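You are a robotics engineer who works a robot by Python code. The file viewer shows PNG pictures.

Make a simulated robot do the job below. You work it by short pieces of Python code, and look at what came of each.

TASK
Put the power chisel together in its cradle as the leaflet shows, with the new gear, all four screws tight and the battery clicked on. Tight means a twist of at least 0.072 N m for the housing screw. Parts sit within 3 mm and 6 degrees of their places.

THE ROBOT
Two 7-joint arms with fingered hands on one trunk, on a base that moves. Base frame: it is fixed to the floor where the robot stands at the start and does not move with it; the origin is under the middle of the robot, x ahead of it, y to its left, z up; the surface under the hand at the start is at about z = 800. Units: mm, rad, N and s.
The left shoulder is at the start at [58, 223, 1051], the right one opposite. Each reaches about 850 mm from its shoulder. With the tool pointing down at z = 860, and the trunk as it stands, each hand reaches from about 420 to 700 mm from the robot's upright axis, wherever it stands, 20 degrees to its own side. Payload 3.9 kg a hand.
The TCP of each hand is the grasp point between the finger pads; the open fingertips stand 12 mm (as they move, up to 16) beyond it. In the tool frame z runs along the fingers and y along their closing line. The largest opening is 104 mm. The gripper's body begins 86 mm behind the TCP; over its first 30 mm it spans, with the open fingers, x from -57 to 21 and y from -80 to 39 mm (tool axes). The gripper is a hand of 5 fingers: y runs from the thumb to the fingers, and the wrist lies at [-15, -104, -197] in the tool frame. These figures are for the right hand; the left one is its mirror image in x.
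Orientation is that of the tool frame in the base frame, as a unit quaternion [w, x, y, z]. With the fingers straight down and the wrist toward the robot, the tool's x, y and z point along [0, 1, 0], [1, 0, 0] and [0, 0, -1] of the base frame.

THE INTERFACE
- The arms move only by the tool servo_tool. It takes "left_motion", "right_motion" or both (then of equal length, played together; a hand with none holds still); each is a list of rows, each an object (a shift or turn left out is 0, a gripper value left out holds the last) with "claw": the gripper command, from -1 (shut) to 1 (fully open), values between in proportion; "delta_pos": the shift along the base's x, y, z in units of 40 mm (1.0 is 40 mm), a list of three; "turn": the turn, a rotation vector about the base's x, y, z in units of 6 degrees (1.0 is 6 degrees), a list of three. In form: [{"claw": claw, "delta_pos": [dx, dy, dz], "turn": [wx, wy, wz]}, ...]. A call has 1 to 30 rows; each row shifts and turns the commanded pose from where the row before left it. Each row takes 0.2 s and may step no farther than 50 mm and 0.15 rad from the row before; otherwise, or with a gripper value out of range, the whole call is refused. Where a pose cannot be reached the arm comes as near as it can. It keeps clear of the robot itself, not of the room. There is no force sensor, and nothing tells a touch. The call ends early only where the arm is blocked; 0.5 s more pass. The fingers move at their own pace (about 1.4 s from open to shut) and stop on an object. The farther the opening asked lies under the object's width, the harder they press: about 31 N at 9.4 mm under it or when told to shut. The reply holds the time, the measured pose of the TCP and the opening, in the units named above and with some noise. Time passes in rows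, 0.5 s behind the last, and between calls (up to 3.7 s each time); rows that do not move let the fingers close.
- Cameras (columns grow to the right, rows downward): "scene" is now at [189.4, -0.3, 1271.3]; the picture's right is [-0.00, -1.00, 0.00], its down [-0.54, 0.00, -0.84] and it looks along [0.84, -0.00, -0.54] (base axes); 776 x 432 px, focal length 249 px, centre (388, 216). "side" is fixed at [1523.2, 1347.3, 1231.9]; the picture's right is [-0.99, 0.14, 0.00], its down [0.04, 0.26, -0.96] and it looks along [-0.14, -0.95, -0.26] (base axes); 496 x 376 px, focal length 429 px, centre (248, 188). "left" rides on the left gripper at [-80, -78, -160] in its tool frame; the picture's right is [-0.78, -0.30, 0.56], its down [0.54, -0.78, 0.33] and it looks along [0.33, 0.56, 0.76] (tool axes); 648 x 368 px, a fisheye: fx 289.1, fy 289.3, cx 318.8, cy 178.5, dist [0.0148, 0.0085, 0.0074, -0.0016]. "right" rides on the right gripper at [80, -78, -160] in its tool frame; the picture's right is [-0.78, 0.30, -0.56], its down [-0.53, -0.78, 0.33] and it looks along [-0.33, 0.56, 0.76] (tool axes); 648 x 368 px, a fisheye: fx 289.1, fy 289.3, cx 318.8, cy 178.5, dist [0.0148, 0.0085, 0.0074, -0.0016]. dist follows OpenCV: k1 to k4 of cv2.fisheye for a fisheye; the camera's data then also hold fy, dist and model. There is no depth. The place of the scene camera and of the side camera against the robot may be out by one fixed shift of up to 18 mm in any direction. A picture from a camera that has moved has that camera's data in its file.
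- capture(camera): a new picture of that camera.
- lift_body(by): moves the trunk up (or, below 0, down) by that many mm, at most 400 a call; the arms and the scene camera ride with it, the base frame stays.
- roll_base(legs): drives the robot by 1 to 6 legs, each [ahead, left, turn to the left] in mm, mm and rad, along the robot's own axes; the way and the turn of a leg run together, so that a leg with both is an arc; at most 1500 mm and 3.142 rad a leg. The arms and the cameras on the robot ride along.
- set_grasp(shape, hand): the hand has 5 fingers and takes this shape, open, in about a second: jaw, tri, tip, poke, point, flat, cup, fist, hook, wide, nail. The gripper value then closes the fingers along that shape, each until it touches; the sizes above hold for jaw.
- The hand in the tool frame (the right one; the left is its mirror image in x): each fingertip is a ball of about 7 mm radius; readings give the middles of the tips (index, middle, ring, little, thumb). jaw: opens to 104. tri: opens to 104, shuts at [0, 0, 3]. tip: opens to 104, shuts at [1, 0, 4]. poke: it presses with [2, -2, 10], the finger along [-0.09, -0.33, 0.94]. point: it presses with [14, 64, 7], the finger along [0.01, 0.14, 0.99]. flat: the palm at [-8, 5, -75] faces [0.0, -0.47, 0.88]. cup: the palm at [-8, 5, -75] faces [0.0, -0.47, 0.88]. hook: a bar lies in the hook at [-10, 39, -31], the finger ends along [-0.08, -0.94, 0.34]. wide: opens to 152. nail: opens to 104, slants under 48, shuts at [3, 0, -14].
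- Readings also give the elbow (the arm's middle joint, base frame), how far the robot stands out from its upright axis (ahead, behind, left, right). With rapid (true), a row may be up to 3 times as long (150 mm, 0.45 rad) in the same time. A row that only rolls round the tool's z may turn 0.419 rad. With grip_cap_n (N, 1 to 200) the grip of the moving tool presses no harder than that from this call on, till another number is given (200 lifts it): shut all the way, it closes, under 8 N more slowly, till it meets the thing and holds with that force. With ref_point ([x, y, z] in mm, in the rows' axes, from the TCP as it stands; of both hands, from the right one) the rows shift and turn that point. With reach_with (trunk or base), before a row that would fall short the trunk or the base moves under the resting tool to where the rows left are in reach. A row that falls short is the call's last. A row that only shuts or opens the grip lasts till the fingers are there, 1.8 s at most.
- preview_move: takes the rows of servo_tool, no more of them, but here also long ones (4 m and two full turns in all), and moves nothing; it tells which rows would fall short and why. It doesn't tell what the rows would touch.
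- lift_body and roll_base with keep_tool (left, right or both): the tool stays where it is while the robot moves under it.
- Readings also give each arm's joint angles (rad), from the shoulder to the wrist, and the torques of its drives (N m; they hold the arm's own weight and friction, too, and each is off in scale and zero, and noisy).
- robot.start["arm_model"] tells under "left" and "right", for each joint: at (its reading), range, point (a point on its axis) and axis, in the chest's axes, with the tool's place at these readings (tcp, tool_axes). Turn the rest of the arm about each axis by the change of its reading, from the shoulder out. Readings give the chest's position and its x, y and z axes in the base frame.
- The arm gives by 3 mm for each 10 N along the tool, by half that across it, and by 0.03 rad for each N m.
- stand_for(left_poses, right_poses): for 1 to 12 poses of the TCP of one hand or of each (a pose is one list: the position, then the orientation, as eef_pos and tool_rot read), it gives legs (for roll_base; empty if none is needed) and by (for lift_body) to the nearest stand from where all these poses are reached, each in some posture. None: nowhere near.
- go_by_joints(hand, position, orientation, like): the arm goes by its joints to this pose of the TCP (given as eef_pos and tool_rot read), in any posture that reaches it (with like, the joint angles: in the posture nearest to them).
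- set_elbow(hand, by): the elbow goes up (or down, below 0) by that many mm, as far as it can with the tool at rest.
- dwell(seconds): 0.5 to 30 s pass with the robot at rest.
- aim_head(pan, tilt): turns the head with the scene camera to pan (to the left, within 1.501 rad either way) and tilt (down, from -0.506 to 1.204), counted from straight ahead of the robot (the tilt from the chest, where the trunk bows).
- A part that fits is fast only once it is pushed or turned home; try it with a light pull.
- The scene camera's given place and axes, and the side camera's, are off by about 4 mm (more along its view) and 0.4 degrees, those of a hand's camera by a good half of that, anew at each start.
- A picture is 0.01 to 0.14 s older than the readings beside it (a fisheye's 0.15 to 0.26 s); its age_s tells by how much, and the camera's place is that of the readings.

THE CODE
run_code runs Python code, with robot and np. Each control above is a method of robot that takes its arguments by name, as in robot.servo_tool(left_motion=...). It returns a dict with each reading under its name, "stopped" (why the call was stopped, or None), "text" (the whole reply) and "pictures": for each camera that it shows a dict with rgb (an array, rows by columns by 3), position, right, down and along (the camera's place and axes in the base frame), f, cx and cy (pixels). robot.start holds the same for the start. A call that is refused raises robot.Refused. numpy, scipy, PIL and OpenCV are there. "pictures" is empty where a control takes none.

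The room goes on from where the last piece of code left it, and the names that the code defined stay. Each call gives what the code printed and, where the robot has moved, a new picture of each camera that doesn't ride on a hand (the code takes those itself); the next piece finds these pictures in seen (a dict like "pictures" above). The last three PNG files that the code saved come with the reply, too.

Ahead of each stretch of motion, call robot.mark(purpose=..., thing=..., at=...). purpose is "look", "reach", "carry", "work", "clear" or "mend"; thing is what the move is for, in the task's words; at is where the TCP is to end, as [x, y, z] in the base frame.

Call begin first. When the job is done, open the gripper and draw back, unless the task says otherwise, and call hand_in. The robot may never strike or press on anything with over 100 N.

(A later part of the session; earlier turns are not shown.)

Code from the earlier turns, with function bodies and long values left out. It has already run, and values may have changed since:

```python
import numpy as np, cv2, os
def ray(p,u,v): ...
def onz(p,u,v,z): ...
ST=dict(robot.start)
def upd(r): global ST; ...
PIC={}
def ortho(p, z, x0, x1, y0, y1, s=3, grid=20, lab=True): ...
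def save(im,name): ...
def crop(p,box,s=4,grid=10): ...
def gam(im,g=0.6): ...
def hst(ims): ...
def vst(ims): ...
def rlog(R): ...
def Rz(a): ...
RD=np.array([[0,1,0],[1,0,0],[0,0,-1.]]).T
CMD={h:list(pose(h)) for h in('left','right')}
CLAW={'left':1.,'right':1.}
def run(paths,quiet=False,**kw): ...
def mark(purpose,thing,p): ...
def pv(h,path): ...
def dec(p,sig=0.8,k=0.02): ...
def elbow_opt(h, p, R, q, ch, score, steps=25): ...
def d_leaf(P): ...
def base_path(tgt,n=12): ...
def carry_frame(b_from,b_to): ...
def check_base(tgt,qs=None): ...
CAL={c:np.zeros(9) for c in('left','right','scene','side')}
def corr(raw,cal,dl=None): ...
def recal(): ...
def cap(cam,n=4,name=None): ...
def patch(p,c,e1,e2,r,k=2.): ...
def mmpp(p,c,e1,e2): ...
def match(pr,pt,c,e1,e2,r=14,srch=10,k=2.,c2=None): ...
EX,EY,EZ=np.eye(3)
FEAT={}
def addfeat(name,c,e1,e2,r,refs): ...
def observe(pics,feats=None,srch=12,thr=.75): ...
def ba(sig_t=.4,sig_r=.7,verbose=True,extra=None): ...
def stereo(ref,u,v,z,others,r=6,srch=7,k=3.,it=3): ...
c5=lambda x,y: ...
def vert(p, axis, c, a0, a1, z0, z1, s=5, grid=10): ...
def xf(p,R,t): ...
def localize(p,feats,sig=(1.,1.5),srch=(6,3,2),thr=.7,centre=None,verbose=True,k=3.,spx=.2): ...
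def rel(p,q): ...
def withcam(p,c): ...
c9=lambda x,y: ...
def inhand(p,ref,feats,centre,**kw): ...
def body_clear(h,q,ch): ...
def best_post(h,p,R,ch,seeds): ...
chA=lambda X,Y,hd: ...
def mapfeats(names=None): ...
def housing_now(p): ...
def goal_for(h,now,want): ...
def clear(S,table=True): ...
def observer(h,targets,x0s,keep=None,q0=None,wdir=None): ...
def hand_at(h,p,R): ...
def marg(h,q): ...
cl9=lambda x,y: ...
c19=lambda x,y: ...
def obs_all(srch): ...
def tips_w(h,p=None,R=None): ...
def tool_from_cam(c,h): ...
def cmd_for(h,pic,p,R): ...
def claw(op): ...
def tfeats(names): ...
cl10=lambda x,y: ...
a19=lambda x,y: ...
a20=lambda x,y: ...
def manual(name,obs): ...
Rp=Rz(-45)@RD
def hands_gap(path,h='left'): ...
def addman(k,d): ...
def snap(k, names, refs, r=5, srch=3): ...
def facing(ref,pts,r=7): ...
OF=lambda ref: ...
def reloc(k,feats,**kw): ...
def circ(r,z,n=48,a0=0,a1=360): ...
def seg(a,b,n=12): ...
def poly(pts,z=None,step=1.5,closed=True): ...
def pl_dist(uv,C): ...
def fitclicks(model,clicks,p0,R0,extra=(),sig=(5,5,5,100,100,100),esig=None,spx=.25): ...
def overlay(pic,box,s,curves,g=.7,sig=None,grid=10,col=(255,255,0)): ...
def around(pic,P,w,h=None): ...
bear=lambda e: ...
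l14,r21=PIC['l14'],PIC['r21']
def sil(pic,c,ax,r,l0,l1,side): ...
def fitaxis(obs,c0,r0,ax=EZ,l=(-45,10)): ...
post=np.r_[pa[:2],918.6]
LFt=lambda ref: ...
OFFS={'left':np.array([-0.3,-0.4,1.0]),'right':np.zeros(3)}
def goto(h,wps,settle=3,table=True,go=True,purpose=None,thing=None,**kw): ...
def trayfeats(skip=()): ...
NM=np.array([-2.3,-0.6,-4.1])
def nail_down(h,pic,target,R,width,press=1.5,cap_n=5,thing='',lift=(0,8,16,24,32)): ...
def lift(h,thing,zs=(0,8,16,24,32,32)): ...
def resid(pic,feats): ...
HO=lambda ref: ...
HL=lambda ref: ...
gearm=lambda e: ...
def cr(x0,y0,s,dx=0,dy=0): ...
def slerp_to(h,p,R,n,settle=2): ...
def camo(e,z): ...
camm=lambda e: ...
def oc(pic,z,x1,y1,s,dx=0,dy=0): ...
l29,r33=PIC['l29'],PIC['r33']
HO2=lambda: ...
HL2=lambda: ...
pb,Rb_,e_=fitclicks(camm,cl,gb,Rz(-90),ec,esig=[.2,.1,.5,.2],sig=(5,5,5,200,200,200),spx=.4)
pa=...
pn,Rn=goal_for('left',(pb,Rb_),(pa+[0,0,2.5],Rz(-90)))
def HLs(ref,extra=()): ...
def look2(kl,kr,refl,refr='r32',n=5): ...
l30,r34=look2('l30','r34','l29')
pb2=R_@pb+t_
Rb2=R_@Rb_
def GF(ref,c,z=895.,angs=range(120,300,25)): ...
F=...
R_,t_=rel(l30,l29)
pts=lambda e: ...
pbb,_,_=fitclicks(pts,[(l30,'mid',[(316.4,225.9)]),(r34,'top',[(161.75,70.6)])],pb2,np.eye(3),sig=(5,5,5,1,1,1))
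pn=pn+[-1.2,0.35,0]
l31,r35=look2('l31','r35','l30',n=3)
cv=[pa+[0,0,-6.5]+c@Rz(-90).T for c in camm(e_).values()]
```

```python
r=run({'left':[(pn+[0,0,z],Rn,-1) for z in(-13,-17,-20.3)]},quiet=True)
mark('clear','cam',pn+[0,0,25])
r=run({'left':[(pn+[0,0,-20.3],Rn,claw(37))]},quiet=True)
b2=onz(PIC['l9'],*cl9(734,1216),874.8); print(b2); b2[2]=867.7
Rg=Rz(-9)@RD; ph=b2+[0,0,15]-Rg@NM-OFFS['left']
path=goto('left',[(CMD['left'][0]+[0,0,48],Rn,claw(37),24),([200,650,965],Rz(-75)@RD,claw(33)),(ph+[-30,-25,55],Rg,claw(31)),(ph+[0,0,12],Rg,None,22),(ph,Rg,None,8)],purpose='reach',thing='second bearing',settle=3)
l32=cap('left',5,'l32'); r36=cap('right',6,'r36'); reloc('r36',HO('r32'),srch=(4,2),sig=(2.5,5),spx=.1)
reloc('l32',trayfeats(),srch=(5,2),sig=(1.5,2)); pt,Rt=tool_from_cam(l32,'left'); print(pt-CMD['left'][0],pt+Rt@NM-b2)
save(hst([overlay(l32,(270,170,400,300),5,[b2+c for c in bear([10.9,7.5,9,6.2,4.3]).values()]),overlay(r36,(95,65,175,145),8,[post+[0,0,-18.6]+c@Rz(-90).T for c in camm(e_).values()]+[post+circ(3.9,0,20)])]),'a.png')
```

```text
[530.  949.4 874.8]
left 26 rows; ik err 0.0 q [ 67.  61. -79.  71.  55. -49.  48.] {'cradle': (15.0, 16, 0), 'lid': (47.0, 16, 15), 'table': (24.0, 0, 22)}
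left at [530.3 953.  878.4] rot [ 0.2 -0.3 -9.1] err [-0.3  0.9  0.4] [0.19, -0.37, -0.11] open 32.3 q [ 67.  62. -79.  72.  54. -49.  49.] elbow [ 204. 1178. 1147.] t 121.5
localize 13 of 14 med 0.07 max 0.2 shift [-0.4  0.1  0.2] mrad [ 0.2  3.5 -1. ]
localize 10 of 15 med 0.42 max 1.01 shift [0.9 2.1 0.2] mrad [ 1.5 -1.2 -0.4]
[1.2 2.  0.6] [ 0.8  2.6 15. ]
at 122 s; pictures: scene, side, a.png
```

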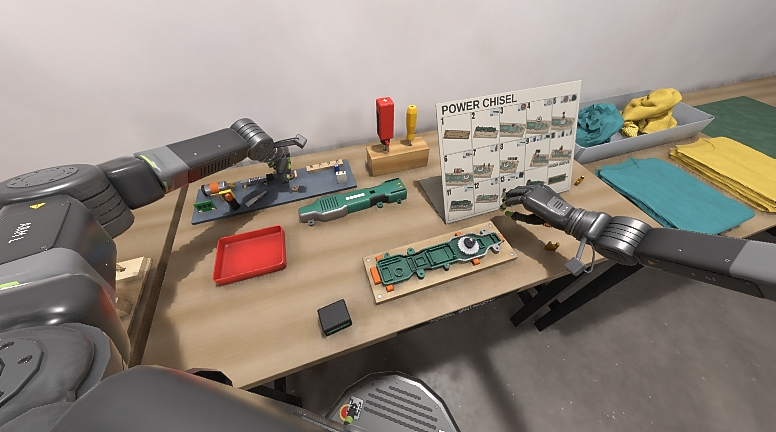

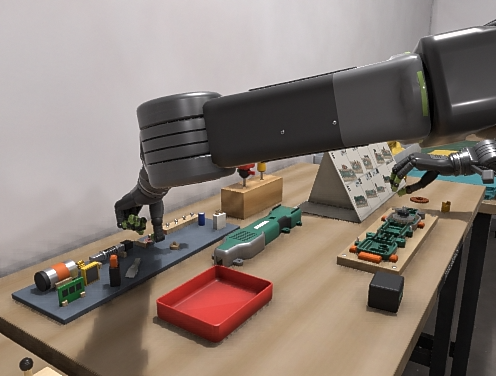

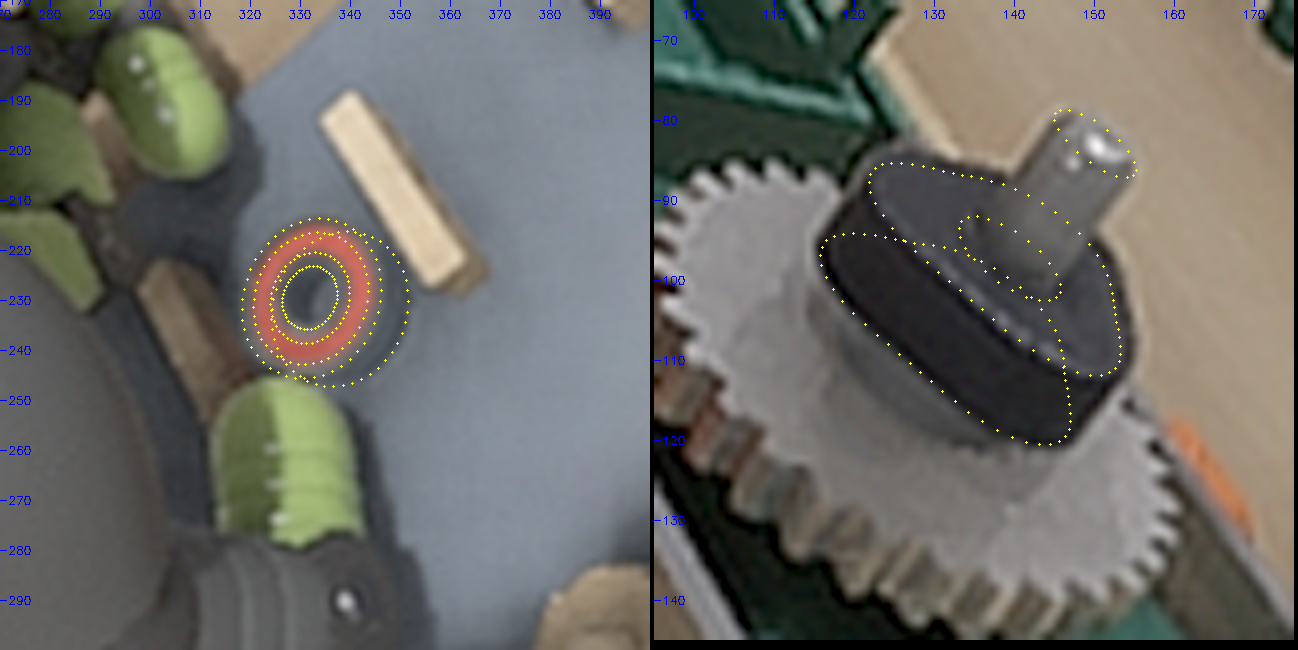

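```python
pg4=nail_down('left',l32,b2+[0.2,1.0,0],Rg,22,cap_n=5,thing='second bearing')
l33=cap('left',3,'l33')
lift('left','second bearing',(0,0,8,16,24,32))
l34=cap('left',4,'l34')
save(hst([overlay(l33,(270,170,390,290),4,[],grid=0),overlay(l34,(270,170,390,290),4,[],grid=0)]),'a.png')
```

```text
left at [529.7 949.7 862.8] rot [ 0.1 -0.3 -9.1] err [-0.3 -0.9  1.3] [0.09, -0.31, -0.11] open 32.3 q [ 66.  61. -79.  70.  53. -47.  50.] elbow [ 207. 1171. 1142.] t 122.6
left at [529.9 949.2 862.7] rot [ 0.1 -0.4 -9.1] err [-0.1 -1.4  1.2] [0.04, -0.41, -0.11] open 21.4 q [ 66.  61. -79.  70.  53. -47.  50.] elbow [ 207. 1174. 1138.] t 123.3
[[-3.3, 16.3, -13.9], [9.1, -3.7, -47.7], [24.8, -7.3, -55.8], [36.3, -8.0, -62.4], [-2.1, -19.1, -15.1]]
left at [530.2 949.6 892.9] rot [-0.  -0.4 -9. ] err [ 0.2 -1.  -0.6] [-0.06, -0.36, -0.0] open 15.1 q [ 68.  62. -78.  73.  55. -51.  49.] elbow [ 205. 1180. 1148.] t 124.9
[[-2.9, 13.4, -14.5], [8.7, -3.2, -57.3], [25.0, -6.4, -63.0], [36.7, -6.0, -68.8], [-2.9, -15.0, -15.2]]
at 125 s; pictures: scene, side, a.png
```

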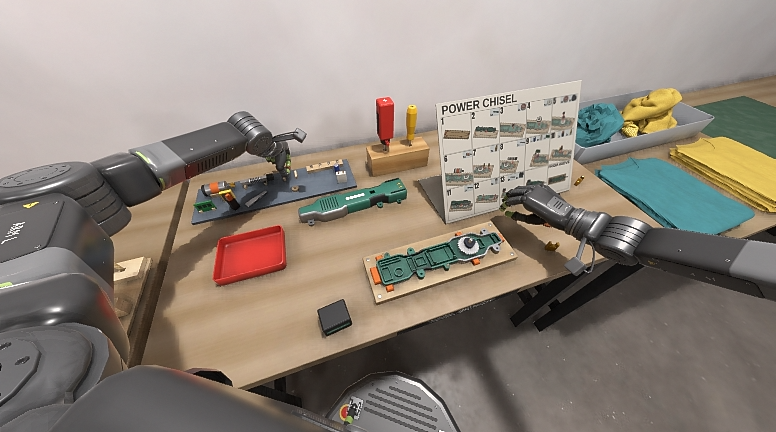

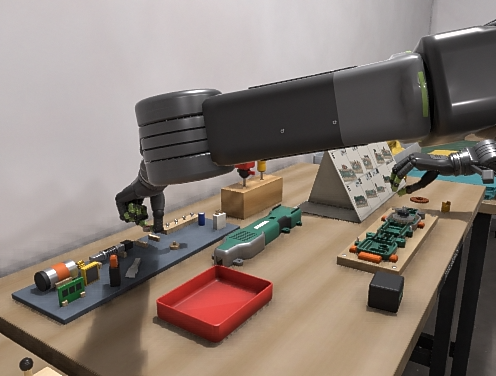

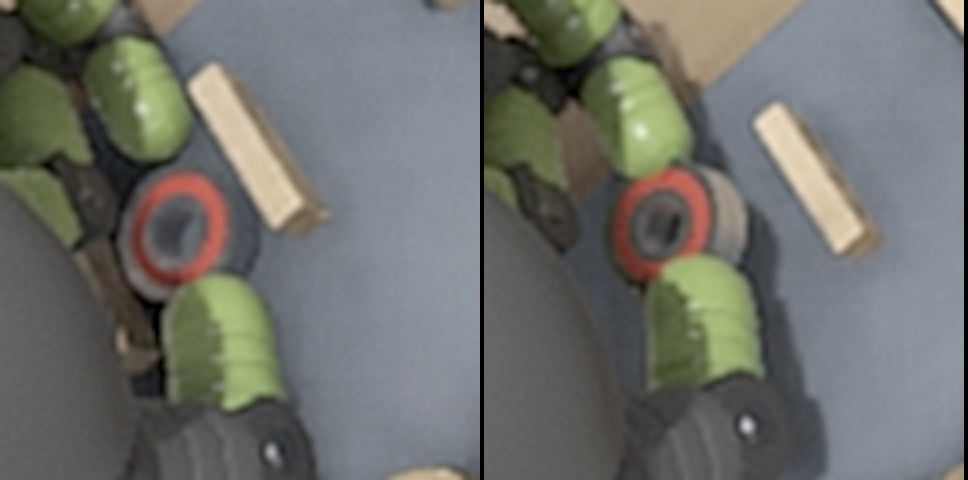

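```python
php=np.array([116.4,561.2,916.5])
path=goto('left',[([490,915,960],Rz(-12)@RD,-1,30),([160,605,965],Rz(-43)@RD,-1),(php+[0,0,10],Rp,-1,22),(php,Rp,-1,7)],settle=6,purpose='carry',thing='second bearing')
l35,r37=look2('l35','r37','l14','r36')
eb1=np.array([10.87,7.86,9.04,6.2,4.0]); R_,t_=rel(l35,l14); pb2=R_@np.array([116.4,554.5,930.74])+t_; print(pb2-post)
cv=[pb2+c for c in bear(eb1).values()]+[post+circ(4,-11,20)]
save(hst([overlay(l35,(290,195,370,265),9,cv),overlay(r37,(120,45,190,115),9,cv)]),'a.png')
```

```text
left 28 rows; ik err 0.0 q [ 72.  14. -87. 101.  36. -84.  78.] {'cradle': (31.0, 0, 21), 'table': (48.0, 0, 0)}
left at [116.  561.6 917.5] rot [  0.   -0.3 -45.2] err [-0.4  0.4  1. ] [-0.09, -0.24, -0.15] open 15.0 q [ 73.  14. -88. 102.  36. -84.  79.] elbow [ 197.  914. 1112.] t 131.4
localize 12 of 14 med 0.11 max 1.14 shift [-0.8  0.3 -0.3] mrad [ 1.4  0.7 -1.7]
localize 14 of 16 med 0.08 max 0.88 shift [-0.2 -0.6  0.5] mrad [2.  1.3 2. ]
[-0.1 -0.2  4.4]
at 131 s; pictures: scene, side, a.png
```

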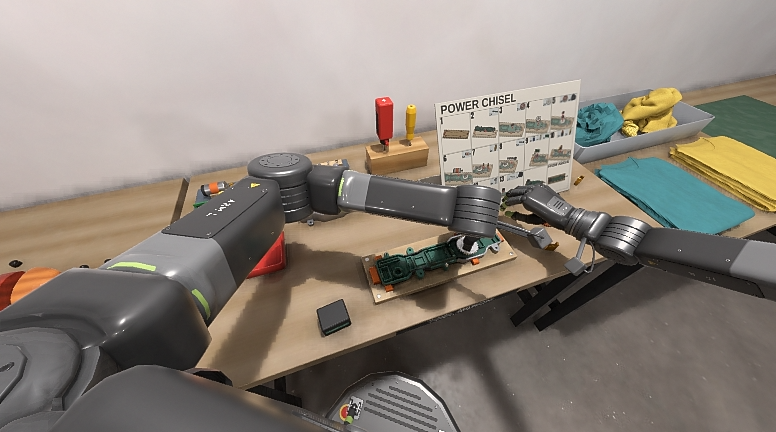

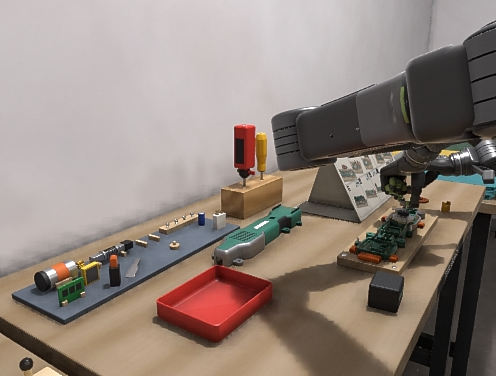

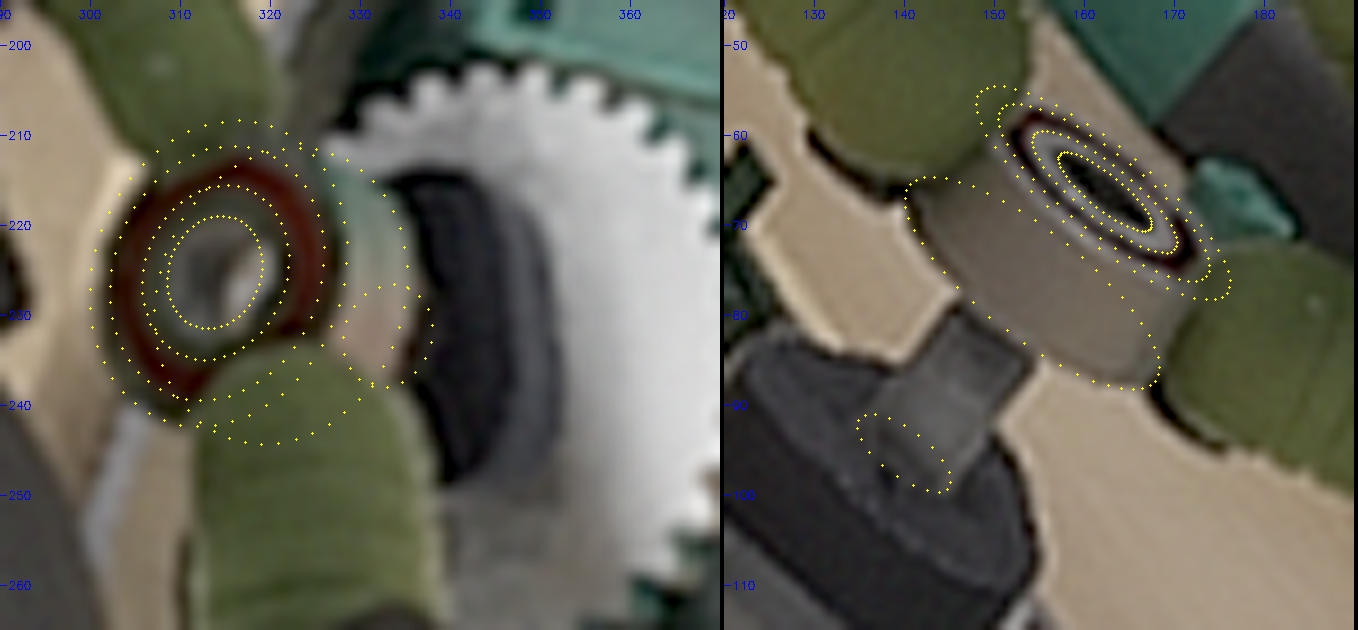

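```python
pn=php+[0,0.25,0]
mark('carry','second bearing',pn+[0,0,-15])
r=run({'left':[(pn+[0,0,z],Rp,-1) for z in(-2,-4,-6,-8,-11,-14,-15,-15)]})
l36,r38=look2('l36','r38','l35','r36',n=3)
cv=[post+[0,0,-11]+c for c in bear(eb1).values()]
save(hst([overlay(l36,(290,195,370,265),6,cv),overlay(r38,(110,55,180,125),6,cv)]),'a.png')
save(vst([ortho(dec(PIC['l9'],1.),880,430,570,1000,1230,4,10),ortho(dec(PIC['l7'],1.),880,430,570,1000,1230,4,10),ortho(PIC['s8'],880,430,570,1000,1230,4,10)]),'b.png')
```

```text
left at [116.3 560.6 901.5] rot [  0.   -0.3 -45.2] err [-0.1 -0.9  0. ] [-0.09, -0.24, -0.15] open 15.0 q [ 71.  14. -89. 101.  34. -83.  79.] elbow [ 193.  914. 1105.] t 133.0
localize 11 of 14 med 0.11 max 0.88 shift [-1.1 -0.3  0. ] mrad [ 1.2  1.6 -2.8]
localize 14 of 16 med 0.1 max 0.68 shift [1.1 0.6 2.4] mrad [ 2.   3.9 -2.4]
at 133 s; pictures: scene, side, a.png, b.png
```

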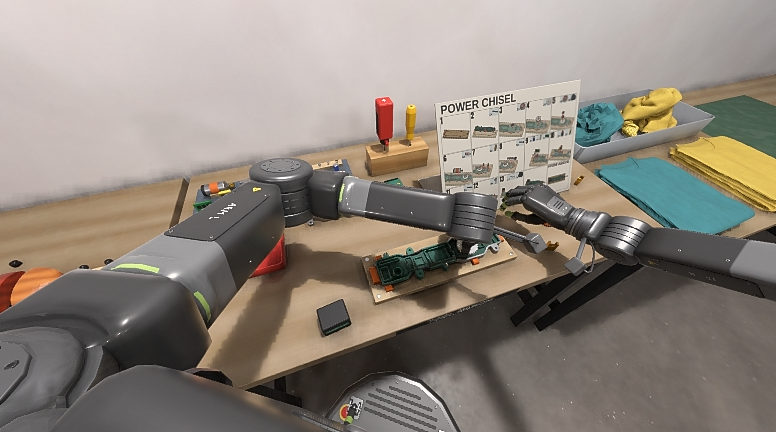

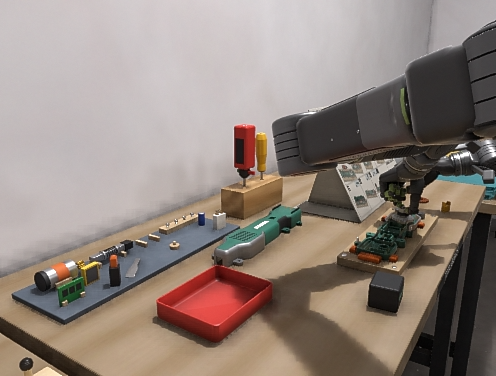

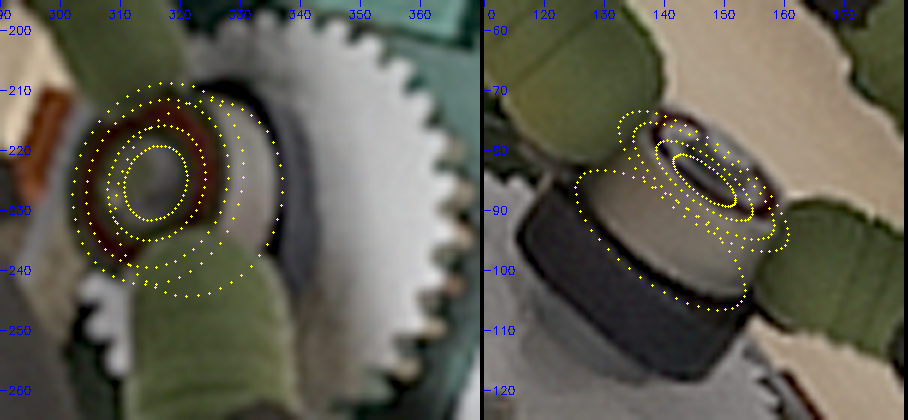

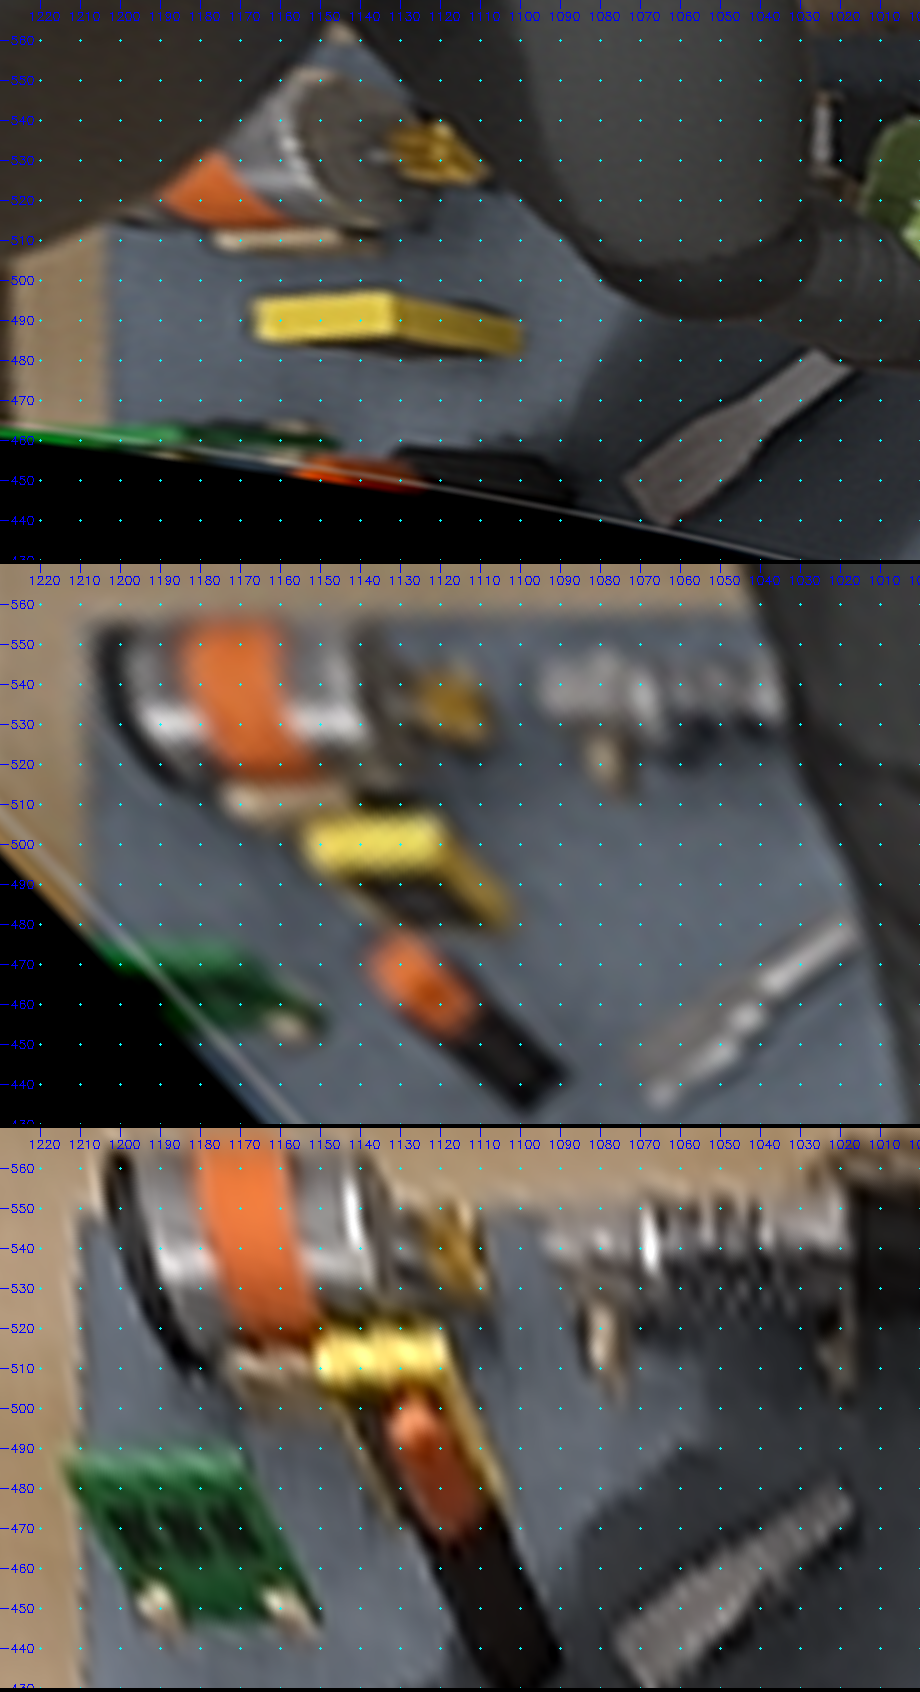

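```python
mark('clear','second bearing',[125,585,975])
r=run({'left':[(pn+[0,0,-14.5],Rp,claw(34))]},quiet=True)
path=goto('left',[(pn+[0,0,25],Rp,claw(40),22),([150,640,975],Rz(-35)@RD,0.3)],settle=0)
r=upd(robot.set_grasp(shape='tri',hand='left')); CLAW['left']=1.; print(ST['left_fingertips'])
l37,r39=look2('l37','r39','l35','r36',n=6)
save(vst([crop(l37,(0,0,648,368),2,0),hst([gam(ortho(dec(l37,1.),907,90,142,532,584,9,5),.6),overlay(r39,(30,10,170,130),4,[])])]),'a.png')
```

```text
left 6 rows; ik err 0.0 q [ 76.  26. -82. 116.  42. -95.  85.] {'cradle': (23.0, 0, 0), 'table': (55.0, 0, 0)}
left at [152.5 640.7 974.4] rot [  0.2  -0.5 -35. ] err [ 2.5  0.7 -0.6] [0.03, -0.49, -0.04] open 66.4 q [ 76.  26. -82. 117.  41. -95.  85.] elbow [ 229.  971. 1139.] t 136.2
[[-8.3, 55.4, 3.6], [9.1, 55.6, 3.3], [25.0, -6.7, -55.2], [36.6, -7.7, -63.0], [0.5, -59.8, 1.1]]
localize 13 of 14 med 0.11 max 0.62 shift [-1.1 -0.2 -0. ] mrad [ 0.9  2.  -3.3]
localize 11 of 16 med 0.33 max 2.02 shift [-1.1  0.9  1.4] mrad [-2.9 -0.2 -0.1]
at 144 s; pictures: scene, side, a.png
```

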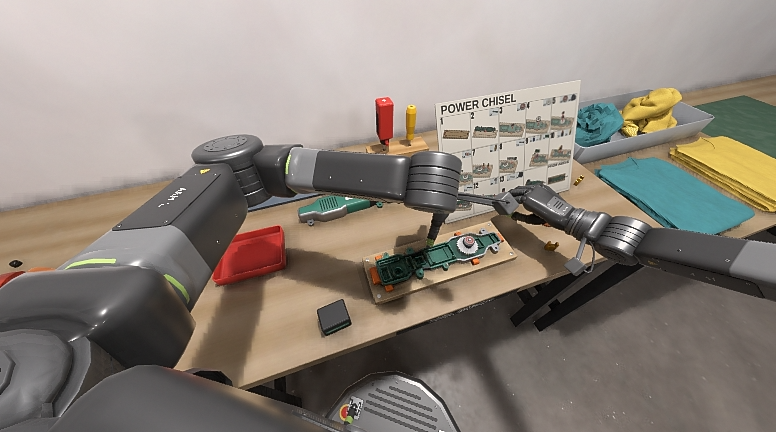

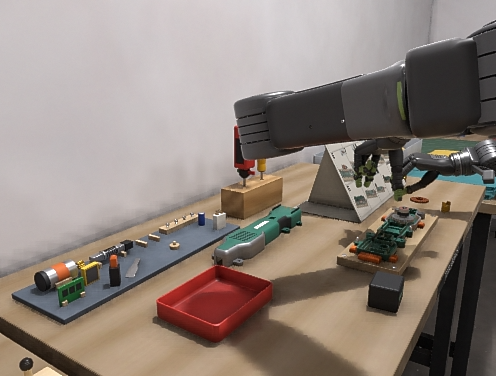

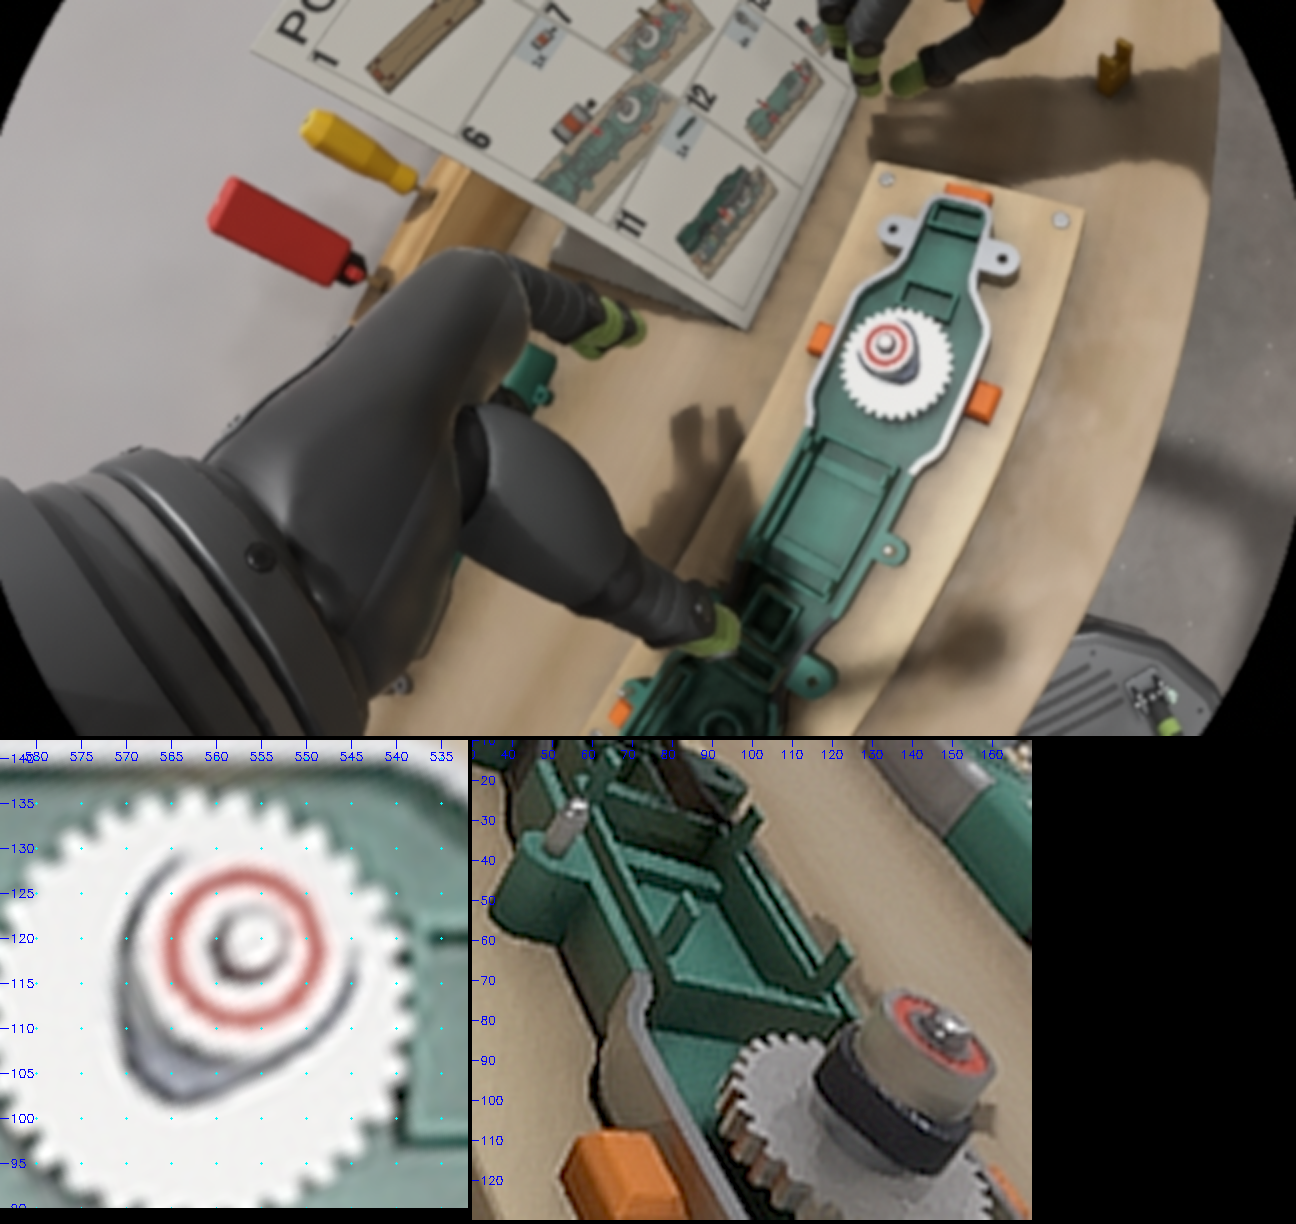

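```python
def onx(p,u,v,x): d=ray(p,u,v); return p['position']+d*(x-p['position'][0])/d[0]
def ony(p,u,v,y): d=ray(p,u,v); return p['position']+d*(y-p['position'][1])/d[1]
print('clips',onx(r39,84.5,50,97.3),onx(r39,122.7,62.5,134.7),onx(r39,100,28.7,134.7),onx(r39,64,13.7,97.3))
ph=np.array([528,1168,955.])
path=goto('left',[([260,780,985],Rz(-25)@RD,0.6),([480,1110,985],Rz(-3)@RD,claw(60)),(ph,RD,None,20)],purpose='reach',thing='motor',settle=5,grip_cap_n=30)
print(ST['left_fingertips'])
l38=cap('left',6,'l38'); d8=cap('side',6,'d8')
F=trayfeats()+[(PIC['l9'],onz(PIC['l9'],*cl9(610,1425),869),EY,EX,16)]
reloc('l38',F,srch=(5,2),sig=(1.2,1.5))
save(vst([crop(l38,(0,0,648,368),2,0),ortho(dec(l38,1.),886,430,570,1000,1220,6,10)]),'a.png')
save(ortho(dec(PIC['r19']),889,85,147,590,670,12,5),'b.png')
```

```text
clips [ 97.3 607.1 901.7] [134.7 607.3 900.5] [134.7 656.1 899.7] [ 97.3 656.6 900.6]
left 27 rows; ik err 0.0 q [ 70.  85. -77.  72.  73. -48.  30.] {'wall': (54.0, 6, 21)}
left at [ 529.6 1167.4  954.6] rot [ 0.   0.1 -0.1] err [ 1.6 -0.6 -0.4] [0.05, 0.1, -0.1] open 61.6 q [ 63.  85. -70.  72.  72. -48.  30.] elbow [ 136. 1279. 1195.] t 150.7
[[-8.3, 36.9, 3.8], [8.9, 37.8, 3.7], [24.5, -7.9, -55.8], [36.6, -7.7, -63.0], [0.4, -37.9, 3.6]]
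localize 6 of 16 med 1.61 max 2.22 shift [ 0.5  2.5 -0.1] mrad [ 0.7 -0.2  0.5]
at 151 s; pictures: scene, side, a.png, b.png
```

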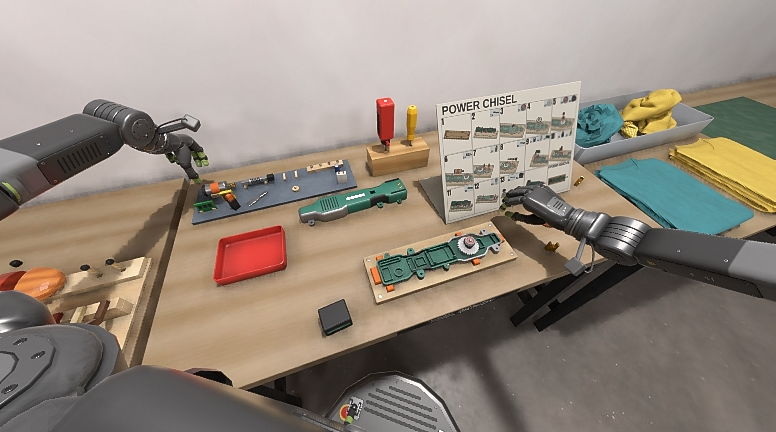

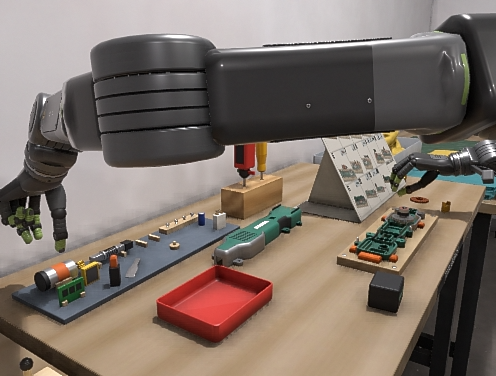

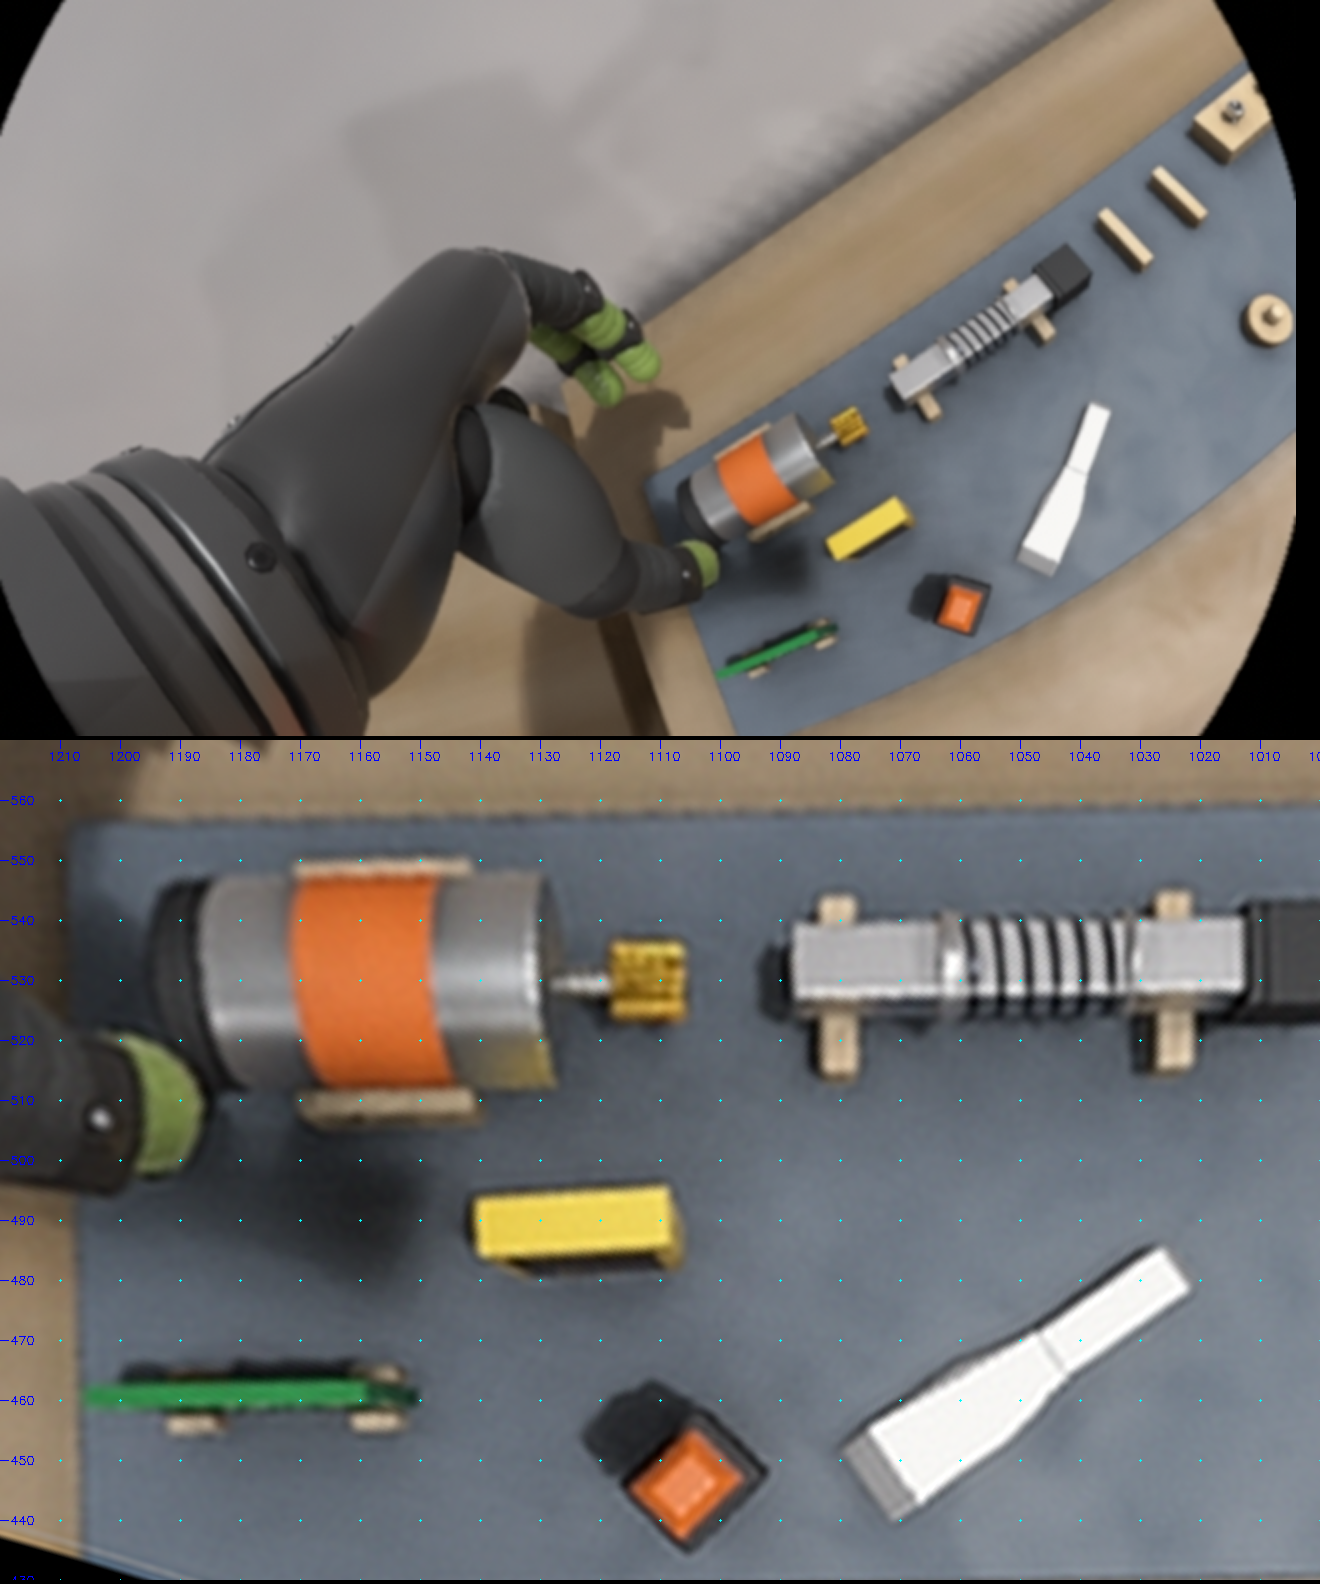

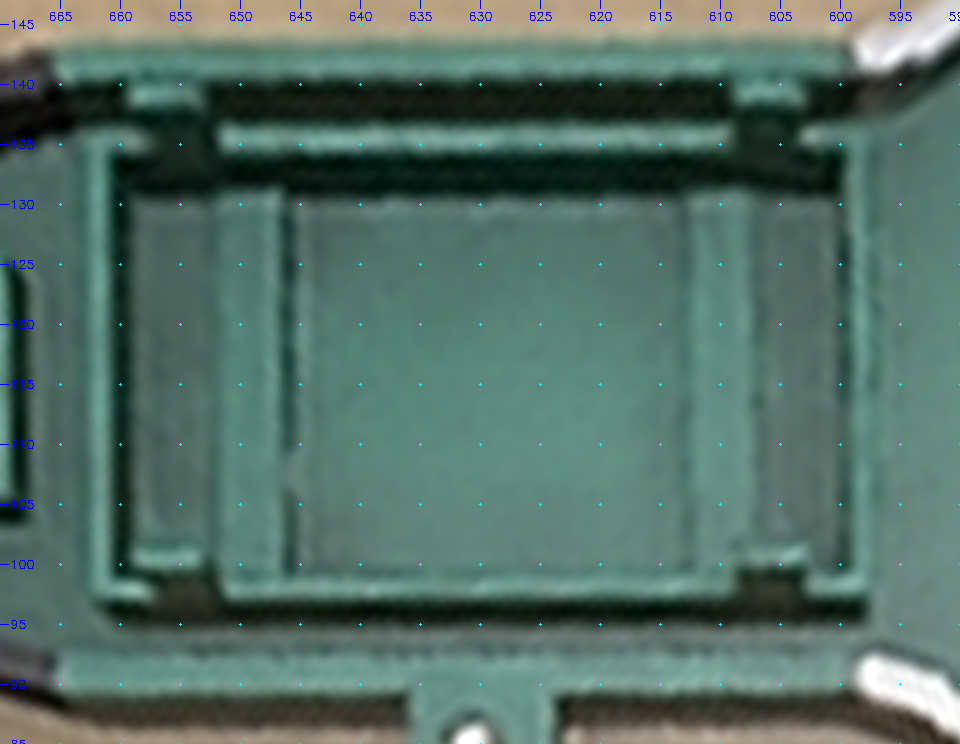

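```python
save(vst([overlay(l38,(310,30,648,368),4,[],grid=20)]),'a.png')
save(vst([overlay(d8,(5,200,250,330),6,[],grid=10),overlay(PIC['l9'],(195,195,445,368),4,[],grid=20,g=.55)]),'b.png')
```

```text
at 151 s; pictures: a.png, b.png
```

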